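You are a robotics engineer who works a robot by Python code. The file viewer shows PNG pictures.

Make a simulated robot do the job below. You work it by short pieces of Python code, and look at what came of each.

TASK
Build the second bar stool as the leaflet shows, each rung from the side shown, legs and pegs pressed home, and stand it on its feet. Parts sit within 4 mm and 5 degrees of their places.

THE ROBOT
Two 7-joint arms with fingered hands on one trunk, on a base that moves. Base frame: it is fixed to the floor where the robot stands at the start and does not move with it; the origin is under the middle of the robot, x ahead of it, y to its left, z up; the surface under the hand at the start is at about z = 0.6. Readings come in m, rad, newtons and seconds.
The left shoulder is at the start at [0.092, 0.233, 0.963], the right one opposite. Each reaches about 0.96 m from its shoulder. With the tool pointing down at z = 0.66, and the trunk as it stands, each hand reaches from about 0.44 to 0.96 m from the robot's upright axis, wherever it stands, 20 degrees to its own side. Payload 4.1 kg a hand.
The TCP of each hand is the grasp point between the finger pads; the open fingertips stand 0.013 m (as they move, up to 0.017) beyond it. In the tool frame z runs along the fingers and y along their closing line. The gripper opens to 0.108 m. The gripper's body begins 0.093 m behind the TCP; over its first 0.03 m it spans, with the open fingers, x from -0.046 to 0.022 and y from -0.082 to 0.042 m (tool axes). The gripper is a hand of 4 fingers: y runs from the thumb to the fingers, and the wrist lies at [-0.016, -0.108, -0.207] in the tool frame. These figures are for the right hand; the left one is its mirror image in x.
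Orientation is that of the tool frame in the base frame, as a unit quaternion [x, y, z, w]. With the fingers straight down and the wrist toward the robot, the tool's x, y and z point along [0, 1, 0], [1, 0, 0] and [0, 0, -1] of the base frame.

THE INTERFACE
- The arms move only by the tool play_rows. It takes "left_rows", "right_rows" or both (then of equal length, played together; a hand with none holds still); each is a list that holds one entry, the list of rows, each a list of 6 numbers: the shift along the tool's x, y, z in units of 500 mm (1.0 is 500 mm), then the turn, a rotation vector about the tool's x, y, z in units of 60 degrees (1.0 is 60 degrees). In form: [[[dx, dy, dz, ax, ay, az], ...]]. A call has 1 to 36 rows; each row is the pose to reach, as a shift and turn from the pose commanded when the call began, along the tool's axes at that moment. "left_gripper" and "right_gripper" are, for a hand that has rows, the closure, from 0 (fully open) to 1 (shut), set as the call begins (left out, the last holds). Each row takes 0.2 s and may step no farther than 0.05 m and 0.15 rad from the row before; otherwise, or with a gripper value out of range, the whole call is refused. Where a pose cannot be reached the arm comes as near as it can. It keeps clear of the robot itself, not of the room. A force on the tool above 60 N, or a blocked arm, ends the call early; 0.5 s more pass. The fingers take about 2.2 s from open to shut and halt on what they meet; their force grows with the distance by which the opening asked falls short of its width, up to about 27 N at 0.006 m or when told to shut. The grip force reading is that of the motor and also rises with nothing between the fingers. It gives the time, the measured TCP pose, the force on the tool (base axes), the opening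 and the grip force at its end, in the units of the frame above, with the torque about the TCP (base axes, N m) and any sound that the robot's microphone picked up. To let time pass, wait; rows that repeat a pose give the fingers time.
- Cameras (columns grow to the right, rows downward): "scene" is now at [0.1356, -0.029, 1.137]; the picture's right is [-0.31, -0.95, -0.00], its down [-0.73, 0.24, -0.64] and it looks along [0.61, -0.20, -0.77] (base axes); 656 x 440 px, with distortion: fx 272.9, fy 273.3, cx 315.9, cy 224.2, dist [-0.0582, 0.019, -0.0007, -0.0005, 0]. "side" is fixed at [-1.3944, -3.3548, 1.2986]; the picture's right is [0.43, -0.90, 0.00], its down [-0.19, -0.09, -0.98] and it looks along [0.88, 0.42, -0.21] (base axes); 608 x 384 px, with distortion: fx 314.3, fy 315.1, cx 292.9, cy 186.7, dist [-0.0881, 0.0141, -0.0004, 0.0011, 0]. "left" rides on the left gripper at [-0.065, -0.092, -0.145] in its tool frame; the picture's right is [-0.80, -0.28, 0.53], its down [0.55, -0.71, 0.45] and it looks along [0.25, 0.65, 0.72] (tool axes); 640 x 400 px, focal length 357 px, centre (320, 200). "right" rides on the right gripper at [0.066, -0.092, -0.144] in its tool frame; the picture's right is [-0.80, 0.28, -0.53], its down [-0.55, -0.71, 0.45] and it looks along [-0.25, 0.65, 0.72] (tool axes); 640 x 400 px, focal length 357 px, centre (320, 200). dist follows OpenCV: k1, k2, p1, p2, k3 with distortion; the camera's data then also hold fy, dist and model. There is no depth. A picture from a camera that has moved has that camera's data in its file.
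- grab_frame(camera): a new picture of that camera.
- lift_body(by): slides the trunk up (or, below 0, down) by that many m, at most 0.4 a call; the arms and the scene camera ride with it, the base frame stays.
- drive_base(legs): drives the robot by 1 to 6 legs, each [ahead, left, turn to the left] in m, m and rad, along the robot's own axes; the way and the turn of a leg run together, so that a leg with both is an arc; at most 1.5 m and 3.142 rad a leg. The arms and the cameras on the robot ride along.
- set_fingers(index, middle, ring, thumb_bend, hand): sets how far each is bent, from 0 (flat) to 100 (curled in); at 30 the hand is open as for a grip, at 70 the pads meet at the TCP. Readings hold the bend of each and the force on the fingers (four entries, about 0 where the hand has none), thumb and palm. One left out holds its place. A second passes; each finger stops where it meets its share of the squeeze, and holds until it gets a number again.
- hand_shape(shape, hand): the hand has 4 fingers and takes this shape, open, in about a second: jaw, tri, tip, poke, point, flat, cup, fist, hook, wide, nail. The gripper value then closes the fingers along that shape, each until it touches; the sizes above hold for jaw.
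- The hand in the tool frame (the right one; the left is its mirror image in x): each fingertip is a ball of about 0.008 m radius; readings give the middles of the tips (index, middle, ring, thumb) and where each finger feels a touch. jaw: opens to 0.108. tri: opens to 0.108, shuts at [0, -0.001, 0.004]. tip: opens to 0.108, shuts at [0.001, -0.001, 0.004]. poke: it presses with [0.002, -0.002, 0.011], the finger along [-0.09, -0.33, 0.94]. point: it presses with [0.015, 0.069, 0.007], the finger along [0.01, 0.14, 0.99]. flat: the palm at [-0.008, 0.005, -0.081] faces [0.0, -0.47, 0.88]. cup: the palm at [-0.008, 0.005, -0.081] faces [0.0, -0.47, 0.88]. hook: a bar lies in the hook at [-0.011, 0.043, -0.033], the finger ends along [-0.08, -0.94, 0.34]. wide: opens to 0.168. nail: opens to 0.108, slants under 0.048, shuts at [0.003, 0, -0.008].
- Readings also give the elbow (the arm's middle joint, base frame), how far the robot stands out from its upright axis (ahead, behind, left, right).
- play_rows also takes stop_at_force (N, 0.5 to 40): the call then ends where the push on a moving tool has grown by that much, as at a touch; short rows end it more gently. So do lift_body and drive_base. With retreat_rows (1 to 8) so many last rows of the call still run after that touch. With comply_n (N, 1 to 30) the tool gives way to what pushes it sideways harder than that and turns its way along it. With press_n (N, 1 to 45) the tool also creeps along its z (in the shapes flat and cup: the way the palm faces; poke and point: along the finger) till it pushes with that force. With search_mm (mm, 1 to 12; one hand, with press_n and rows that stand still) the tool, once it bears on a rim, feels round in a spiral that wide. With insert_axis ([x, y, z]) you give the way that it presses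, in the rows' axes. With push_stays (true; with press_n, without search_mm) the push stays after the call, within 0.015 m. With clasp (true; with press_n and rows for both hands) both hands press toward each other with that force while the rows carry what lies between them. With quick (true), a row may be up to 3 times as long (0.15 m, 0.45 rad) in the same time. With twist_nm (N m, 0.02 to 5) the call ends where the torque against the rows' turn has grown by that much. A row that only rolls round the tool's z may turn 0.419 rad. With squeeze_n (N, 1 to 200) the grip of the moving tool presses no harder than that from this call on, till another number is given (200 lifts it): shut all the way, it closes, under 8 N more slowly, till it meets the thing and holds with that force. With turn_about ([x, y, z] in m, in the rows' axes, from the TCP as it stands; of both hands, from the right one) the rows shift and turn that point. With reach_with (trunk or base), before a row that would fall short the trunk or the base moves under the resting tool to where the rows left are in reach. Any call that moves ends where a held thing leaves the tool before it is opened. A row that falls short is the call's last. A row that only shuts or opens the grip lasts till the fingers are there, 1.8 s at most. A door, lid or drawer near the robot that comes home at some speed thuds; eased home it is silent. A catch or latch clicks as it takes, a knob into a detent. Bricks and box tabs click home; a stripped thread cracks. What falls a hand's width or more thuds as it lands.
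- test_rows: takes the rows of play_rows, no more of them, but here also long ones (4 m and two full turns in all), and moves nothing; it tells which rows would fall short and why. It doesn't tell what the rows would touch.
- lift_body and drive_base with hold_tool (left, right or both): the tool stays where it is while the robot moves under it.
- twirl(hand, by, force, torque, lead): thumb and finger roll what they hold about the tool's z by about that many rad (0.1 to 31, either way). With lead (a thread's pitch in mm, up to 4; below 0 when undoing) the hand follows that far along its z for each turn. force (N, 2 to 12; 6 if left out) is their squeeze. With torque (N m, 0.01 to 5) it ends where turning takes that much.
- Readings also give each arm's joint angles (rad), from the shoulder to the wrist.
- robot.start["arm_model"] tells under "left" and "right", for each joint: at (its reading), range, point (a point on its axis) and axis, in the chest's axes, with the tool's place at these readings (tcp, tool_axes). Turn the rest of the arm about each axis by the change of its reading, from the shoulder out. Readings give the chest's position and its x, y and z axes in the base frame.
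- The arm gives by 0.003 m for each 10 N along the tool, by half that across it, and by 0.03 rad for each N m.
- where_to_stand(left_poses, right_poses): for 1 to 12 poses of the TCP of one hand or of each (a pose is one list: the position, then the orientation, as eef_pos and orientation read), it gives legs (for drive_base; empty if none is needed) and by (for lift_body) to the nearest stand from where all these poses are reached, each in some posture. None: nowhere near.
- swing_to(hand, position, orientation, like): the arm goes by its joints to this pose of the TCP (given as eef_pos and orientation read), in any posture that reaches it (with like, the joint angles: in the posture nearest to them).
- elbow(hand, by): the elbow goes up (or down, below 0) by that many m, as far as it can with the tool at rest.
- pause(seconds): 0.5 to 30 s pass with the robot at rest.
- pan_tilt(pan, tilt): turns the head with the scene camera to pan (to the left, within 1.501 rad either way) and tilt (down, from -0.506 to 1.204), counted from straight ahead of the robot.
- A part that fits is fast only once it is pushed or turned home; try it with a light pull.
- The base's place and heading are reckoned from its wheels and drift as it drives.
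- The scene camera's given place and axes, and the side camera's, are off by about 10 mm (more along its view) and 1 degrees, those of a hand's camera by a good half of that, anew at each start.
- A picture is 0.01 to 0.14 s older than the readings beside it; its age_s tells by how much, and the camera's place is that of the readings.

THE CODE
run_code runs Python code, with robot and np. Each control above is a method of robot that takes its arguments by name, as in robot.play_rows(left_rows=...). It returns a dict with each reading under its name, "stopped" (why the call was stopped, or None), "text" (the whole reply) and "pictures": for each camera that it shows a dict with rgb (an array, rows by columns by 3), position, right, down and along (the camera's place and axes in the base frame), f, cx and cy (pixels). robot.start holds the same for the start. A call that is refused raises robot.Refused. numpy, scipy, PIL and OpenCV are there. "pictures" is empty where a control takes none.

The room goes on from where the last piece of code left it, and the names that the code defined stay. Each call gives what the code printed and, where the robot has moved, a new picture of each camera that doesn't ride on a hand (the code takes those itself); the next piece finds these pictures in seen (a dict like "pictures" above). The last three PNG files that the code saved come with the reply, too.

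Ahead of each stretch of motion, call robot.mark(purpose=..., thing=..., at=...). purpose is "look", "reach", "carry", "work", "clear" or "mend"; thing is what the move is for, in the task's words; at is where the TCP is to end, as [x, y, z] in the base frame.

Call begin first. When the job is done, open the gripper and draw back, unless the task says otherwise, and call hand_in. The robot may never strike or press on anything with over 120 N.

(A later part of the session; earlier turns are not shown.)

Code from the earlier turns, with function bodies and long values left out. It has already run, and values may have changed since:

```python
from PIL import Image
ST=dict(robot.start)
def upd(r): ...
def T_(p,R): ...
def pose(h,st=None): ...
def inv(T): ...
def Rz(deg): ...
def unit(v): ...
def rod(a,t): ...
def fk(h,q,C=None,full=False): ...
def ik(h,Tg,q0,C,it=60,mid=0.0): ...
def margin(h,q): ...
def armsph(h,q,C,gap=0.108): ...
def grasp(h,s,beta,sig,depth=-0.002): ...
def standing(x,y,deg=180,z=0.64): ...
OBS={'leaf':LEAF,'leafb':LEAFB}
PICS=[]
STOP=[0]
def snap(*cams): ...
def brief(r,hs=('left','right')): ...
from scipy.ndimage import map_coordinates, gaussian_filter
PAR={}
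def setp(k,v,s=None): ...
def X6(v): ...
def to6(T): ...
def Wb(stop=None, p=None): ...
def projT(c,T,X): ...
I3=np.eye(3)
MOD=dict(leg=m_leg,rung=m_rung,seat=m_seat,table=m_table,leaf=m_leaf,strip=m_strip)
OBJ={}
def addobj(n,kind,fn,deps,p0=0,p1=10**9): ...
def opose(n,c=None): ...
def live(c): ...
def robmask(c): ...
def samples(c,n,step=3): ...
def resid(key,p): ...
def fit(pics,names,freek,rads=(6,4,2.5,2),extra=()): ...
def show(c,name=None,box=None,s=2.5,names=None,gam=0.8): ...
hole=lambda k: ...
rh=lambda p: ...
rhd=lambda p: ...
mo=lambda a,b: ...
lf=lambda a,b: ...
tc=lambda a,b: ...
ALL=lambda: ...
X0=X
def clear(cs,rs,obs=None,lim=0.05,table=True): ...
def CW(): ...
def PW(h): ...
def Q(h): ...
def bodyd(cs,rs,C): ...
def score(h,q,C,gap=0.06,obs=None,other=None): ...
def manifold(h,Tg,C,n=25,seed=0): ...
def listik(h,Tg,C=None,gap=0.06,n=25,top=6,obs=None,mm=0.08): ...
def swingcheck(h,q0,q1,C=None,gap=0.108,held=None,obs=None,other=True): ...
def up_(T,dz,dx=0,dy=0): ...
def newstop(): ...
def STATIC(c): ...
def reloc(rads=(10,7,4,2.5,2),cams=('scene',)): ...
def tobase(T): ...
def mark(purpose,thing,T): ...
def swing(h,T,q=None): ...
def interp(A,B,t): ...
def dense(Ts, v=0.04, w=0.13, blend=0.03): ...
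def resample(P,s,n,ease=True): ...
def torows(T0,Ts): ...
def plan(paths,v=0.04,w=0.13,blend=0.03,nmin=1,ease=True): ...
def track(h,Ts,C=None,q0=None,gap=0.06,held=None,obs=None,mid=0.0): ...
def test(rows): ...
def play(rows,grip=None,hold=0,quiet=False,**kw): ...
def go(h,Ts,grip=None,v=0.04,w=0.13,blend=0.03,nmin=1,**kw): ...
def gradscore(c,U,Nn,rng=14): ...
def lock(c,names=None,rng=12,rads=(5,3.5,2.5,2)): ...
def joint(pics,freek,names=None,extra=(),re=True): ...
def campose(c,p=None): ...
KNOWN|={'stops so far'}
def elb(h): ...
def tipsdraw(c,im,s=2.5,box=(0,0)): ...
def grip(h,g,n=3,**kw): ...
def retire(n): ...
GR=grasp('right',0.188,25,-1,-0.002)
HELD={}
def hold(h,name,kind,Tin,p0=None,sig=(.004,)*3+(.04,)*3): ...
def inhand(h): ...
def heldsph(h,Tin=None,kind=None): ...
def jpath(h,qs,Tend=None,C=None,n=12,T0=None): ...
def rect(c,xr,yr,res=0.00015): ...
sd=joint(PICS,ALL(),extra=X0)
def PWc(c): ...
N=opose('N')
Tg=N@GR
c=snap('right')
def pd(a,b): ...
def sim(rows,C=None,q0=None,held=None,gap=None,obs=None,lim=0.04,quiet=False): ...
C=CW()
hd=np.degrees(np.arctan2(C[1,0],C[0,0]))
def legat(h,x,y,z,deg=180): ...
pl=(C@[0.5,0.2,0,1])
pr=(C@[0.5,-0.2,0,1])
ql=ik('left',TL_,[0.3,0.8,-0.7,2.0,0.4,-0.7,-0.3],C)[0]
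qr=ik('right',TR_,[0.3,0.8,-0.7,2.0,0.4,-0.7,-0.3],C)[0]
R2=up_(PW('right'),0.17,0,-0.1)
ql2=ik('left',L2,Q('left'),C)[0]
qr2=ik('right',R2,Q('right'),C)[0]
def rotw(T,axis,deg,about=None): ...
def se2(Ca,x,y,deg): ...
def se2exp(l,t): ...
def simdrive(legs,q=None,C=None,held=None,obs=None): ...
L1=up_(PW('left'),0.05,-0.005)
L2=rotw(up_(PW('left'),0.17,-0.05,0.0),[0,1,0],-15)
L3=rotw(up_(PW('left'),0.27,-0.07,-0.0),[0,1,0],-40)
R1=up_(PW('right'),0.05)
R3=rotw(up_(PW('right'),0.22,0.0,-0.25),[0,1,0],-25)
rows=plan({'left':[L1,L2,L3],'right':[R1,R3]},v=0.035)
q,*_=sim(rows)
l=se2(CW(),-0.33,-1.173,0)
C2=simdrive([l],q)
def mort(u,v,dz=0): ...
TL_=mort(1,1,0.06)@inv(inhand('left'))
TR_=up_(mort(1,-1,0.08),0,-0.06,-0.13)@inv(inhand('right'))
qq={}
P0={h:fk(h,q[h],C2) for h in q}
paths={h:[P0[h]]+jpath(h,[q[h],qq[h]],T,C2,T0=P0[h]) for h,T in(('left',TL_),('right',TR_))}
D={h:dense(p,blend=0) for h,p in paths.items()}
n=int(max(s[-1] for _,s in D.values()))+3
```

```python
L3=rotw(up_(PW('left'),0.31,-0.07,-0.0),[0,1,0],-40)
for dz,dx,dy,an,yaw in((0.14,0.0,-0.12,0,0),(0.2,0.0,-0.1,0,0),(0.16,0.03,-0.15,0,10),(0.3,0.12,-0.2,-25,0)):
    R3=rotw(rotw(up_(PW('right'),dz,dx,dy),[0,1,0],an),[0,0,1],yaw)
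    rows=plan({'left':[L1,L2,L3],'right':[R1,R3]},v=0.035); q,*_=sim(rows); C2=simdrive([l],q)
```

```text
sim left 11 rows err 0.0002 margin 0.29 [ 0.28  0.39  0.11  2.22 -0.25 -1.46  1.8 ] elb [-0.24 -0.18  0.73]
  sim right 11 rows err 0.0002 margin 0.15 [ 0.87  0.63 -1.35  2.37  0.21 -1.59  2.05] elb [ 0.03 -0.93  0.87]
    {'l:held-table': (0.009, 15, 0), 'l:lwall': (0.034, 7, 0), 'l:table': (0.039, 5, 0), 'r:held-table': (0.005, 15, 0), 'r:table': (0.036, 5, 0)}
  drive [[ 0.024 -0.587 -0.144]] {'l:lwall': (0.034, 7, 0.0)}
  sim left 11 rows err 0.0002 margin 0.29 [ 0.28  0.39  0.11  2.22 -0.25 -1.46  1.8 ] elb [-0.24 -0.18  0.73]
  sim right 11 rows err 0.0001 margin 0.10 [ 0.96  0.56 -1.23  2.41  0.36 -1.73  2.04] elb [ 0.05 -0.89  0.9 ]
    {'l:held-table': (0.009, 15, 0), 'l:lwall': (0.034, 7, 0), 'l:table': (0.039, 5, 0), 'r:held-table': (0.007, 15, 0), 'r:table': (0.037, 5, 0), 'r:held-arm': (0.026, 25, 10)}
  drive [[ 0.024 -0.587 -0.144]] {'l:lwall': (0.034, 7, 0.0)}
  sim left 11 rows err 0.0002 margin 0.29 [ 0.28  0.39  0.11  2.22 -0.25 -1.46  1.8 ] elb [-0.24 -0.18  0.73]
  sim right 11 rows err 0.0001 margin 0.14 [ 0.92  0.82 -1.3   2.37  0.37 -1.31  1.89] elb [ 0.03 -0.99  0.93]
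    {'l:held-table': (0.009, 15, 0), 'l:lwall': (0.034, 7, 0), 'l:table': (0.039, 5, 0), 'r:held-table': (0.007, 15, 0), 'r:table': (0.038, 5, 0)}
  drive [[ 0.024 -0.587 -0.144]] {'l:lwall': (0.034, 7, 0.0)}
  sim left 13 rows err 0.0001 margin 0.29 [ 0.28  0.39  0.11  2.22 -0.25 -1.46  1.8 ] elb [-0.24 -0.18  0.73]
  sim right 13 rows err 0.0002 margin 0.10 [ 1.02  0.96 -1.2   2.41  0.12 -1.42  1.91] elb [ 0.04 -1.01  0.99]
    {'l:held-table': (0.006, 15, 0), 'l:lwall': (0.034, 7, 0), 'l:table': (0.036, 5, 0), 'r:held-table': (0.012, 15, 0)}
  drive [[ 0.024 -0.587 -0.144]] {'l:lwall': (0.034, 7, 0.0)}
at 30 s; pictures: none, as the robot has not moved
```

```python
R3=rotw(up_(PW('right'),0.16,0.03,-0.15),[0,0,1],10)
rows=plan({'left':[L1,L2,L3],'right':[R1,R3]},v=0.03,w=0.1); t=test(rows)
if 'every row' in t['text']:
    mark('carry','two legs to the seat',L3); r=play(rows,hold=1); elb('left'); elb('right')
    def refit(h,cams=None,rads=(6,4,2.5,2),pics=None):
        old=inhand(h); n=HELD[h]; kind=OBJ[n]['kind']; p0=len(PICS) if pics is None else min(c['id'] for c in pics); OBJ[n]['p1']=p0
        k=hold(h,n[2:].split('.')[0]+'.%d'%p0,kind,old,p0=p0)
        cs=pics or snap(*(cams or (h,))); cs=cs if isinstance(cs,list) else [cs]
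        sd=fit(cs,None,[k],rads); print('  inhand',h,'change',PAR[k]*1000,'sd',sd[k]*1000); return cs
    a=refit('left'); b=refit('right'); show(a[0],'a.png',s=2); show(b[0],'b.png',s=2)
```

```text
test: every row is in reach
left fingertips at the last pose, as now bent (base frame): [[0.56, 0.328, 0.939], [0.553, 0.33, 0.921], [0.541, 0.332, 0.908], [0.547, 0.279, 0.929]]
right fingertips at the last pose, as now bent (base frame): [[0.463, -0.152, 0.783], [0.464, -0.167, 0.776], [0.464, -0.185, 0.771], [0.413, -0.163, 0.779]]
t 34.3 stopped: None base [-0.0689, -0.1512, 0.001] chest z 1.0629
  left [0.5481, 0.3048, 0.9324] F [1.2, -0.8, -3.9] M [0.03, -0.07, 0.04] gap 0.031 grip 26.8 ff [14.4, 8.0, 3.1, 0.1, 25.4, 0.0] q [0.274, 0.386, 0.115, 2.239, -0.234, -1.464, 1.803]
  right [0.4422, -0.1601, 0.7847] F [0.3, -0.4, -3.1] M [0.12, 0.01, -0.03] gap 0.0299 grip 26.8 ff [14.0, 6.8, 4.2, 0.0, 25.3, 0.0] q [0.916, 0.812, -1.283, 2.381, 0.375, -1.328, 1.885]
  err left [ 0.0023  0.0019 -0.0014  0.005   0.005   0.003 ]
  err right [ 0.0004 -0.0013 -0.001  -0.0019 -0.0078  0.0034]
  TEXT ['left_touch: [[-0.0094, 0.019, 0.0045], [0.0099, 0.0192, 0.0046], [0.027, 0.0206, -0.0001], [0.0018, -0.021, 0.0026]]', 'right_touch: [[0.0082, 0.0188, 0.0041], [-0.0105, 0.0162, 0.0037], [-0.0274, 0.017, 0.0017], [-0.0021, -0.0239, 0.0033]]', "left joints allow a turn about the tool's z of: [6.283, -3.665]", "right joints allow a turn about the tool's z of: [1.222, -6.283]"]
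  elbow left [-0.248 -0.187  0.732] {'lwall': (0.035, 6)}
  elbow right [ 0.032 -0.986  0.922] {}
pics [(21, 'left')]
median resid 0.75 px 185
  inhand left change [  6.105   -1.0355   1.9737  -4.5687 -24.0021 -46.0705] sd [0.4571 0.2567 0.1407 1.1576 3.1476 6.5673]
pics [(22, 'right')]
median resid 0.69 px 246
  inhand right change [  2.9611  -1.6012   0.8105 -12.9621 -13.7294 -20.6487] sd [0.4028 0.2456 0.1283 1.2253 2.9113 5.5359]
at 34 s; pictures: scene, side, a.png, b.png
```

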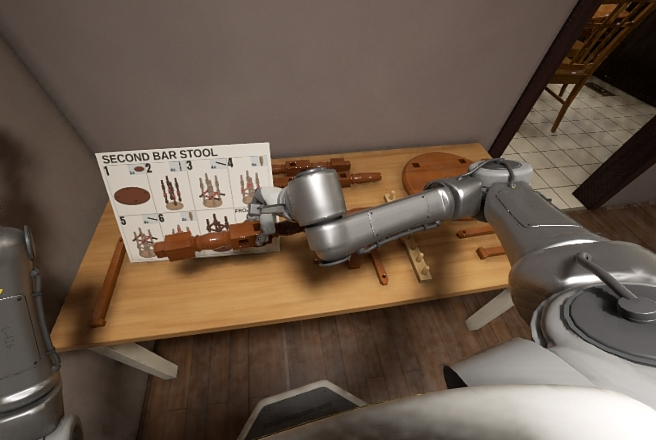

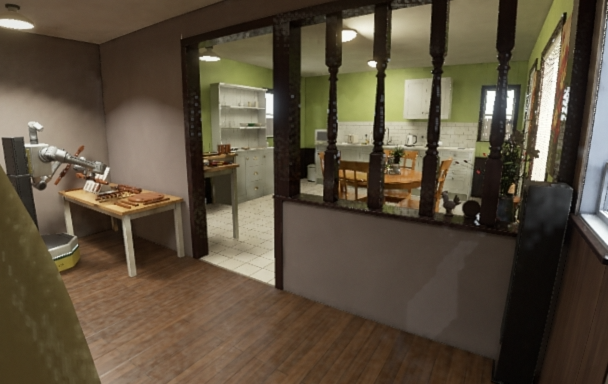

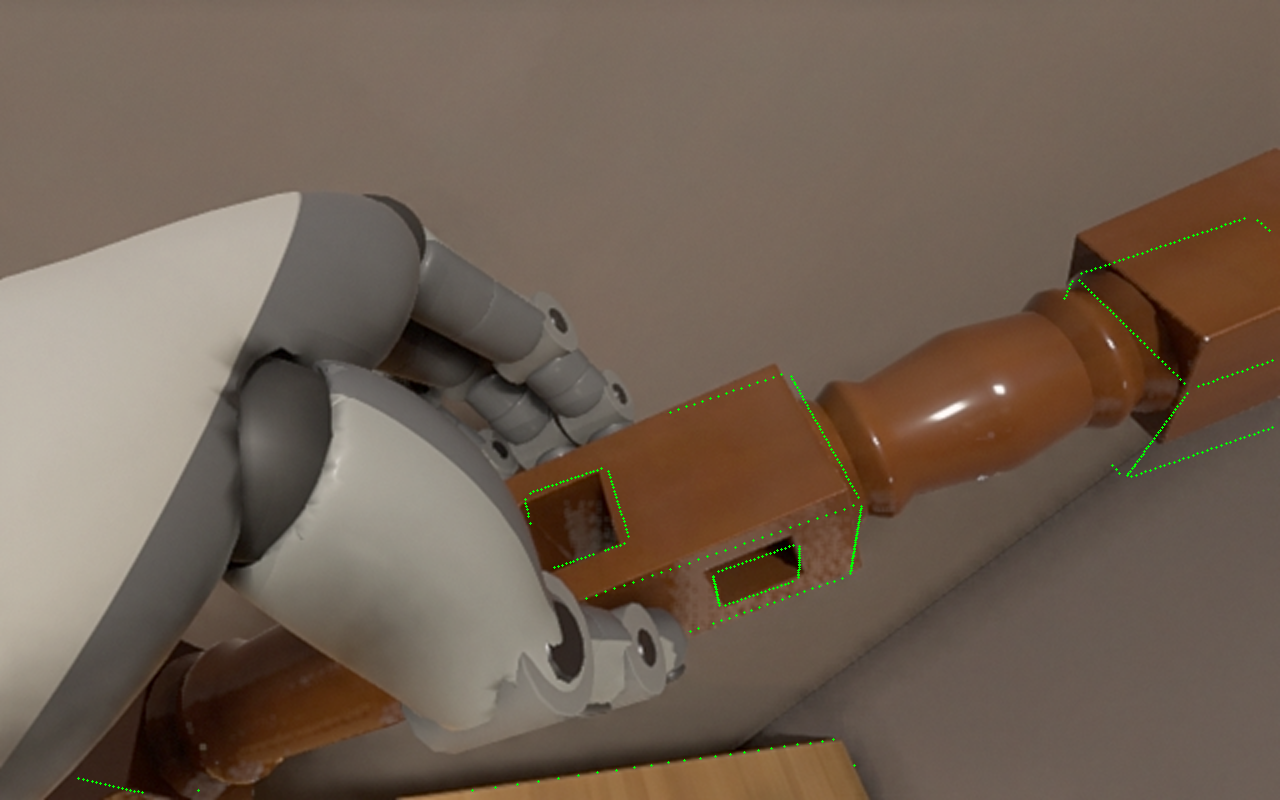

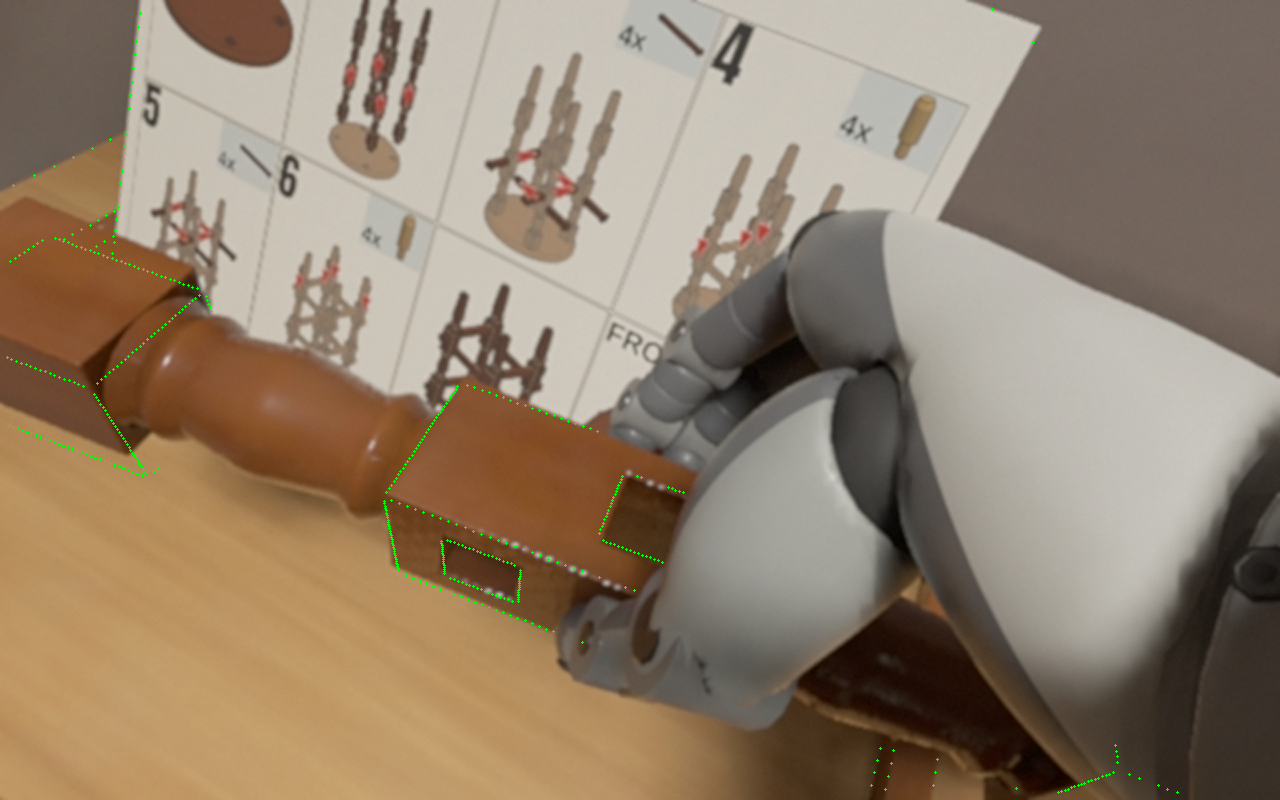

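```python
def hold(h,name,kind,Tin,p0=None,sig=(.003,)*3+(.06,)*3):
    k='h_'+name; setp(k,np.zeros(6),sig); Tin=Tin.copy()
    def fn(p,c=None):
        G=X6(p[k])@Tin
        if c is None: return PW(h)@G
        if c['cam']==h: return campose(c,p)@inv(X6(p['cam_'+h]))@inv(c['T0'])@pose(h,c['st'])@G
        return Wb(c['stop'],p)@pose(h,c['st'])@G
    addobj(k,kind,fn,[k],len(PICS) if p0 is None else p0); HELD[h]=k; return k
def edgepts(c,n):
    ei,tt,u,nn=samples(c,n); o=OBJ[n]; T=opose(n,c); E=MOD[o['kind']](PAR[o['kind']],(campose(c)[:3,3]-T[:3,3])@T[:3,:3])[0][ei]
    return E[:,:3]+(E[:,3:6]-E[:,:3])*tt[:,None],nn
def gval(c,U,Nn):
    if 'gx' not in c:
        robmask(c); g=gaussian_filter(c['f32'],(0.8,0.8,0)); c['gy'],c['gx']=np.gradient(g,axis=(0,1))
    H,Wd=c['rgb'].shape[:2]; x=np.clip(U[:,0].round().astype(int),0,Wd-1); y=np.clip(U[:,1].round().astype(int),0,H-1)
    return np.sqrt(np.minimum(np.linalg.norm(c['gx'][y,x]*Nn[:,:1]+c['gy'][y,x]*Nn[:,1:],axis=1),9)).sum()
def coarse(cs,n,k,span,N=2500,seed=0):
    rs=np.random.RandomState(seed); D=[(c,campose(c))+edgepts(c,n) for c in cs if n in live(c)]; D=[d for d in D if len(d[2])>3]
    def f(v):
        PAR[k]=v; s=0
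        for c,Tc,Xl,nn in D:
            T=opose(n,c); s+=gval(c,projT(c,Tc,Xl@T[:3,:3].T+T[:3,3]),nn)
        return s
    v0=PAR[k].copy(); span=np.array(span); pop=[(f(v0),v0)]; s0=pop[0][0]
    for i in range(N//2): v=v0+span*rs.randn(len(v0))*0.6; pop.append((f(v),v))
    for sc_ in(0.25,0.12,0.06,0.03):
        pop.sort(key=lambda x:-x[0]); pop=pop[:10]
        for i in range(N//8): v=pop[i%10][1]+span*rs.randn(len(v0))*sc_; pop.append((f(v),v))
    pop.sort(key=lambda x:-x[0]); PAR[k]=pop[0][1].copy(); return s0,pop[0][0]
def refit(h,cams=None,rads=(4,2.5,2),pics=None,span=(.001,.001,.001,.03,.08,.03),G=None):
    old=inhand(h) if G is None else G; n=HELD[h]; kind=OBJ[n]['kind']; p0=len(PICS) if pics is None else min(c['id'] for c in pics); OBJ[n]['p1']=p0
    k=hold(h,n[2:].split('.')[0]+'.%d'%p0,kind,old,p0=p0)
    cs=pics or snap(*(cams or (h,))); cs=cs if isinstance(cs,list) else [cs]
    if span is not None: coarse(cs,k,k,span)
    sd=fit(cs,None,[k],rads); print('  inhand',h,'change',(PAR[k]*1000).round(1),'sd',(sd[k]*1000).round(1)); return cs
G0={'left':inv(PW('left'))@opose('h_W'),'right':inv(PW('right'))@opose('h_N')}
for h,i in(('left',21),('right',22)):
    refit(h,pics=[PICS[i]],G=G0[h]); show(PICS[i],'a.png' if h=='left' else 'b.png',s=2)
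print({k:(o['p0'],o['p1']) for k,o in OBJ.items() if k.startswith('h_')})
```

```text
median resid 0.21 px 333
  inhand left change [   2.2   -0.2   -0.7   20.5 -159.2    2.6] sd [0.1 0.1 0.1 3.1 1.1 1.4]
median resid 0.24 px 323
  inhand right change [-0.8 -0.8  0.5  3.3 99.4 12.1] sd [0.1 0.1 0.1 2.9 1.2 1.3]
{'h_W': (17, 21), 'h_N': (20, 22), 'h_W.21': (21, 1000000000), 'h_N.22': (22, 1000000000)}
at 34 s; pictures: a.png, b.png
```

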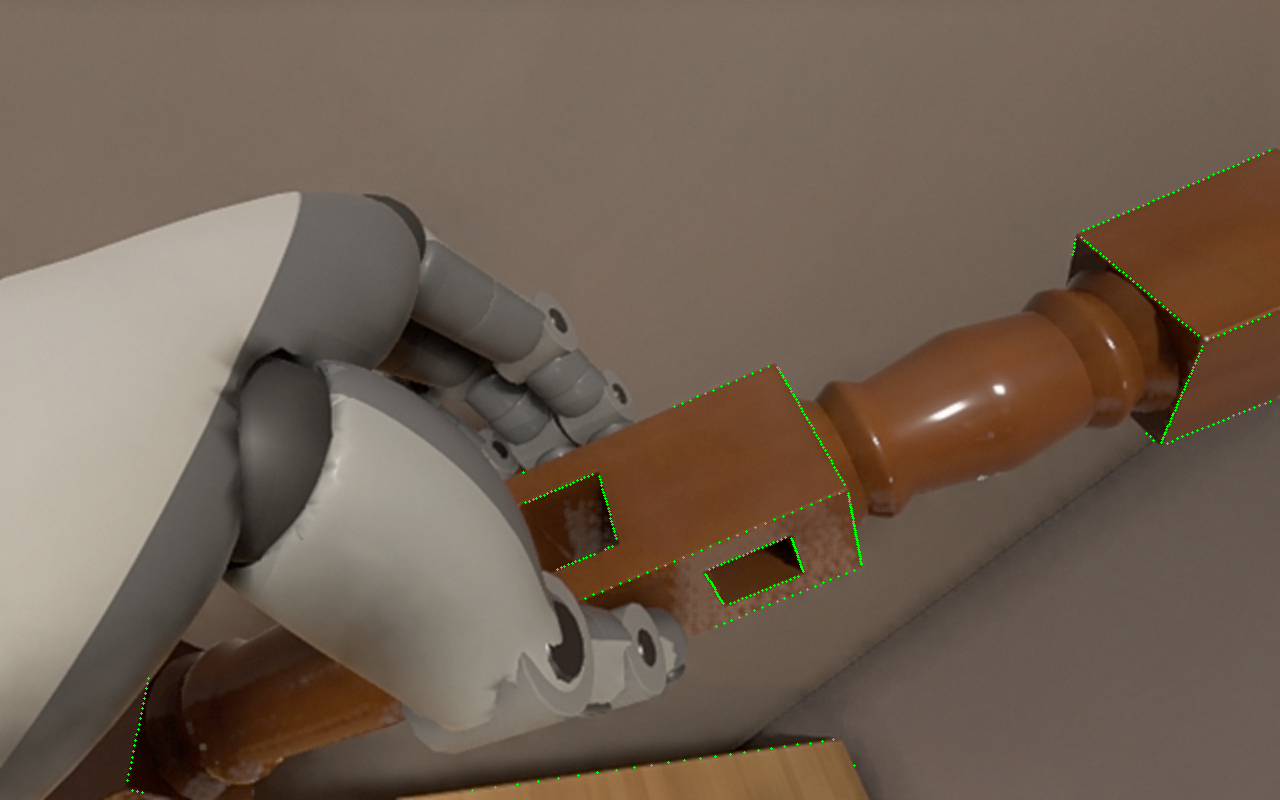

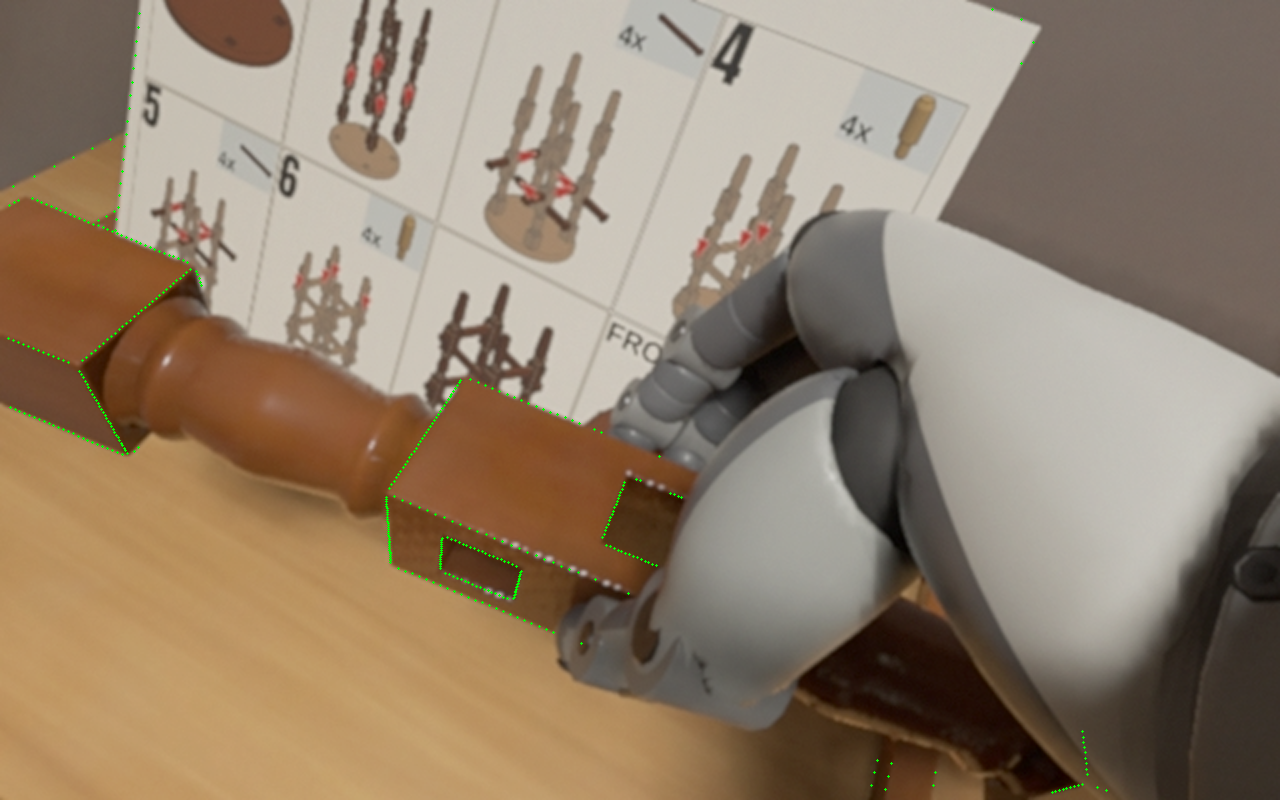

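```python
def drive(x,y,deg,pre=()):
    C=CW(); legs=[]
    for p in list(pre)+[(x,y,deg)]:
        l=se2(C,*p); legs.append([float(v) for v in l]); C=C@se2exp(l,1)
    r=upd(robot.drive_base(legs=legs)); r.pop('pictures',None); brief(r); newstop()
    ex=[l for l in r['text'].split('\n') if l.split(':')[0] not in KNOWN and 'joints allow' not in l and '_touch' not in l]; print(ex, CW()[:3,3]); return r
def head(pan,tilt): 
    r=upd(robot.pan_tilt(pan=float(pan),tilt=float(tilt))); print('head',r['head pan, tilt'],r['time'])
def reloc(cams=('scene',),rng=14):
    cs=snap(*cams); cs=cs if isinstance(cs,list) else [cs]; k='stop%d'%STOP[0]; c=cs[0]
    D=[(n,)+edgepts(c,n) for n in STATIC(c)]; Xw=np.vstack([Xl@opose(n)[:3,:3].T+opose(n)[:3,3] for n,Xl,_ in D]); Nn=np.vstack([d[2] for d in D])
    v0=PAR[k].copy(); rs=np.random.RandomState(0)
    def f(v): PAR[k]=v; return gval(c,projT(c,campose(c),Xw),Nn)
    pop=[(f(v0),v0)]; sp=np.array([.015,.015,.015])
    for i in range(1200): v=v0+sp*rs.randn(3); pop.append((f(v),v))
    for s_ in(.3,.1,.04):
        pop.sort(key=lambda x:-x[0]); pop=pop[:8]
        for i in range(160): v=pop[i%8][1]+sp*s_*rs.randn(3); pop.append((f(v),v))
    PAR[k]=max(pop,key=lambda x:x[0])[1].copy()
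    sd=fit(cs,STATIC(c),[k],(4,2.5,2)); print(k,PAR[k],'was',v0,'sd',sd[k],'chest',CW()[:3,3],'%.2f'%np.degrees(np.arctan2(CW()[1,0],CW()[0,0]))); return cs
C2=simdrive([se2(CW(),-0.33,-1.173,0)])
mark('carry','two legs to the seat',mort(1,1,0.06)@inv(inhand('left')))
drive(-0.33,-1.173,0); head(0,0.72)
cs=reloc(); show(cs[0],'a.png');
```

```text
drive [[ 0.023 -0.587 -0.144]] {'l:lwall': (0.035, 6, 0.0)}
t 38.2 stopped: None base [-0.0861, -0.7416, -0.128] chest z 1.0632
  left [0.5883, -0.3709, 0.9323] F [-0.2, -0.4, -3.5] M [-0.03, -0.12, -0.02] gap 0.031 grip 26.9 ff [14.4, 7.9, 3.1, 0.0, 25.4, 0.0] q [0.276, 0.387, 0.117, 2.238, -0.234, -1.464, 1.803]
  right [0.4221, -0.8179, 0.7851] F [1.3, 0.8, -2.8] M [0.14, -0.01, -0.02] gap 0.0299 grip 27.0 ff [14.2, 6.8, 4.5, 0.0, 25.3, 0.0] q [0.913, 0.81, -1.286, 2.382, 0.363, -1.332, 1.885]
[] [-0.3235 -1.177   1.0632]
head [-0.002, 0.721] 39.5
pics [(23, 'scene')]
median resid 0.19 px 710
stop2 [0.0004 0.0051 0.0031] was [ 0.0003  0.0011 -0.0006] sd [0.0009 0.0013 0.0019] chest [-0.3239 -1.1731  1.0632] 1.08
at 39 s; pictures: scene, side, a.png
```

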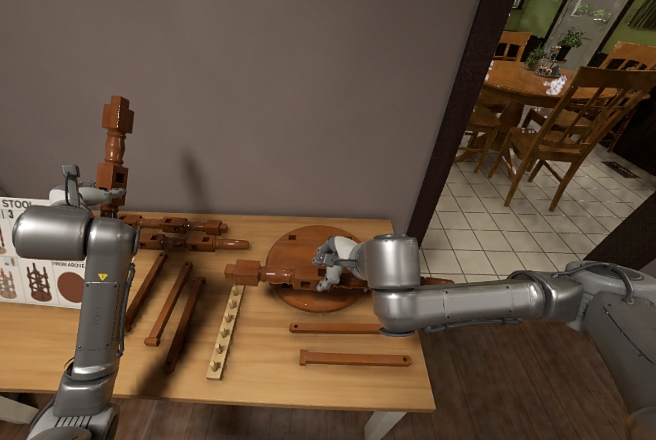

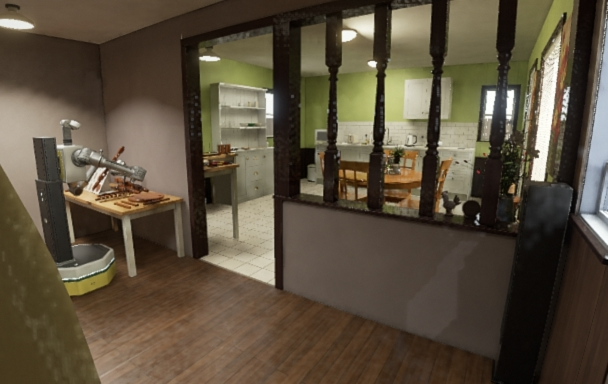

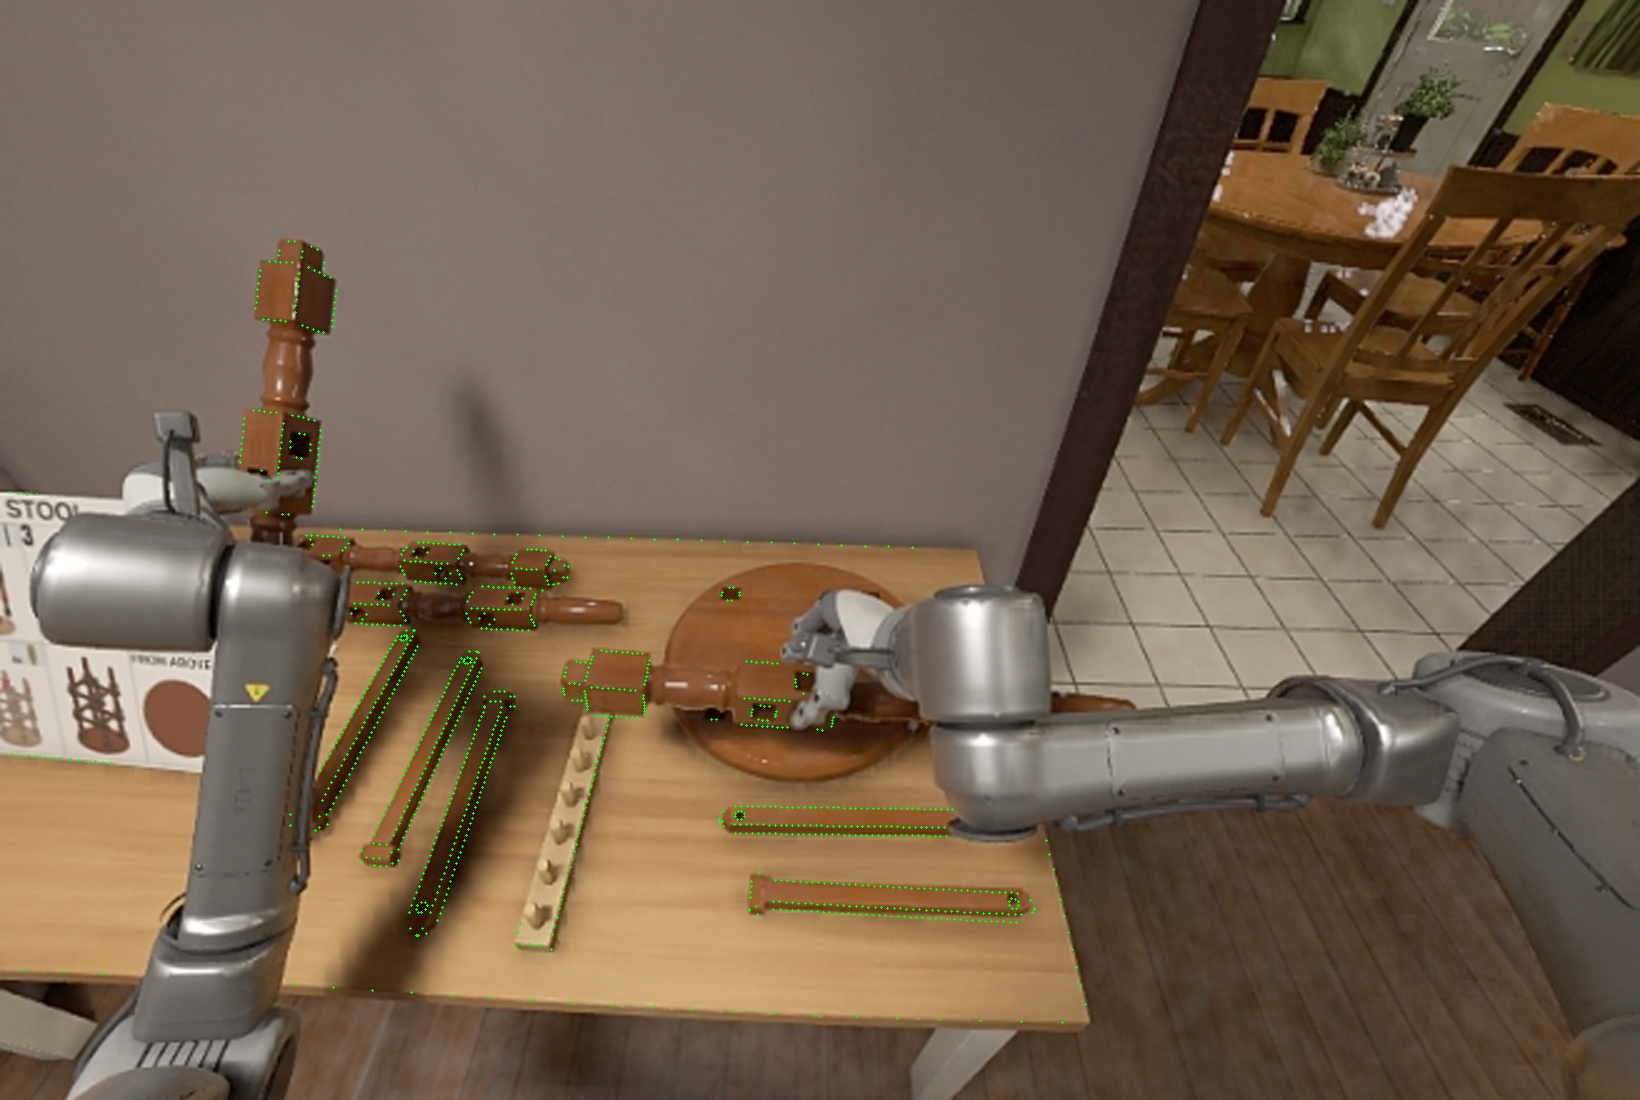

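```python
OBS['seat']=(T_([0.359,-1.173,0.616],I3),np.array([.155,.155,.016]))
OBS['post']=(T_([0.62,-1.56,1.0],I3),np.array([.04,.06,1.0]))
C=CW()
GnomL=inv(grasp('left',0.188,19,1,-0.002)); GnomR=inv(grasp('right',0.188,21,-1,-0.002))
TL_=mort(1,1,0.065)@inv(GnomL); TR_=up_(mort(1,-1,0.075),0,-0.05,-0.09)@inv(GnomR)
qq={}
for h,T in(('left',TL_),('right',TR_)): qq[h]=ik(h,T,[0.8,0.7,-0.8,1.7,0.3,-0.6,-0.3],C)[0]; print(qq[h])
def bump(Ts,dz=0,dx=0,dy=0): return [up_(T,*(np.array([dz,dx,dy])*np.sin(np.pi*(i+1)/len(Ts)))) for i,T in enumerate(Ts)]
paths={'left':bump(jpath('left',[Q('left'),qq['left']],TL_),0.02),'right':bump(jpath('right',[Q('right'),qq['right']],TR_),0.05,0,-0.06)}
rows=plan(paths,blend=0,w=0.12); sim(rows,lim=0.06); t=test(rows)
```

```text
[ 0.8565  0.7541 -0.9628  1.7936  0.2808 -0.5013 -0.4848]
[ 0.7009  1.0686 -0.8742  2.0157  0.3854 -0.4239 -0.4733]
  sim left 29 rows err 0.0001 margin 0.29 [ 1.05  0.88 -1.28  1.72 -0.09 -0.36  0.1 ] elb [ 0.05 -0.71  0.97]
  sim right 29 rows err 0.0001 margin 0.13 [ 0.96  1.21 -1.27  1.89 -0.27 -0.23  0.35] elb [-0.01 -1.71  1.02]
    {'l:held-leaf': (0.041, 19, 9), 'r:held-seat': (0.05, 0, 24), 'l:held-seat': (0.045, 0, 28)}
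  test: every row is in reach
left fingertips at the last pose, as now bent (base frame): [[0.694, -0.786, 0.867], [0.7, -0.787, 0.883], [0.701, -0.788, 0.901], [0.703, -0.737, 0.877]]
right fingertips at the last pose, as now bent (base frame): [[0.611, -1.006, 0.876], [0.617, -1.006, 0.894], [0.62, -1.008, 0.912], [0.606, -1.056, 0.887]]
at 39 s; pictures: scene, side
```

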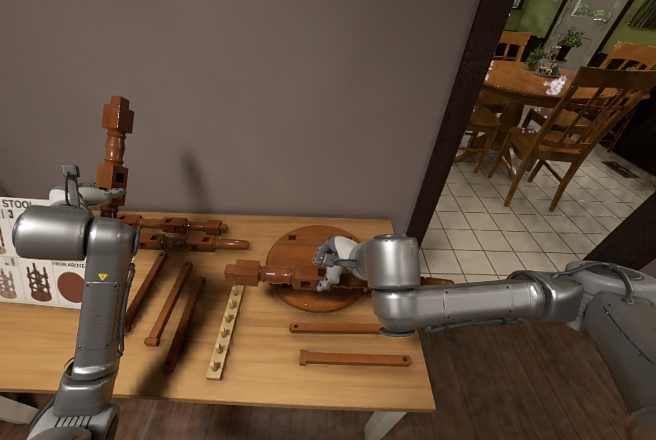

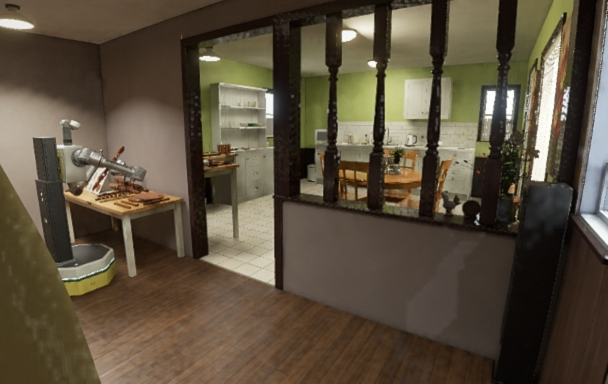

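```python
paths['left']=bump(jpath('left',[Q('left'),qq['left']],TL_),0.04,0,-0.04)
rows=plan(paths,blend=0,w=0.12); sim(rows,lim=0.06)
mark('carry','leg to the far left mortise',TL_); r=play(rows,hold=1); elb('left'); elb('right')
cs=snap('scene','left','right')
refit('left',pics=cs,G=GnomL); refit('right',pics=cs,G=GnomR)
show(cs[0],'a.png'); show(cs[1],'b.png',s=2); show(cs[2],'c.png',s=2);
```

```text
sim left 29 rows err 0.0001 margin 0.28 [ 1.05  0.88 -1.28  1.72 -0.09 -0.36  0.11] elb [ 0.05 -0.71  0.97]
  sim right 29 rows err 0.0001 margin 0.13 [ 0.96  1.21 -1.27  1.89 -0.27 -0.23  0.35] elb [-0.01 -1.71  1.02]
    {'r:held-seat': (0.05, 0, 24), 'l:held-seat': (0.045, 0, 28)}
t 46.7 stopped: None base [-0.0861, -0.7415, -0.128] chest z 1.0627
  left [0.6945, -0.7623, 0.8764] F [-0.7, -1.3, -3.8] M [0.01, -0.02, 0.03] gap 0.0299 grip 27.0 ff [13.0, 9.2, 3.2, 0.0, 25.5, 0.0] q [1.044, 0.895, -1.272, 1.747, -0.089, -0.368, 0.094]
  right [0.6067, -1.0285, 0.8851] F [-0.1, -0.6, -3.5] M [0.01, 0.01, 0.02] gap 0.0297 grip 26.9 ff [13.8, 7.0, 5.1, 0.0, 25.8, 0.1] q [0.967, 1.21, -1.276, 1.913, -0.257, -0.255, 0.332]
  err left [ 0.0025  0.0001  0.0005 -0.0029 -0.0005  0.0018]
  err right [0.0006 0.0008 0.002  0.0024 0.0003 0.0013]
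  TEXT ['left_touch: [[-0.009, 0.0193, 0.0041], [0.0092, 0.0195, 0.0046], [0.0264, 0.0186, 0.0], [0.0024, -0.0208, 0.0037]]', 'right_touch: [[0.0082, 0.0184, 0.0042], [-0.0102, 0.017, 0.0044], [-0.027, 0.0177, 0.0002], [-0.0021, -0.0229, 0.0033]]', "left joints allow a turn about the tool's z of: [4.189, -1.222]", "right joints allow a turn about the tool's z of: [1.571, -1.047]"]
  elbow left [ 0.046 -0.703  0.978] {}
  elbow right [-0.012 -1.72   1.022] {}
pics [(24, 'scene'), (25, 'left'), (26, 'right')]
median resid 0.29 px 1713
  inhand left change [ -1.4  -2.9  -0.8  25.6 -65.2   1. ] sd [0.1 0.1 0.1 2.8 0.7 1. ]
median resid 0.24 px 1894
  inhand right change [ 2.5 -1.3  0.1  6.6 28.4 18. ] sd [0.1 0.1 0.2 2.6 1.1 1.1]
at 47 s; pictures: scene, side, a.png, b.png, c.png
```

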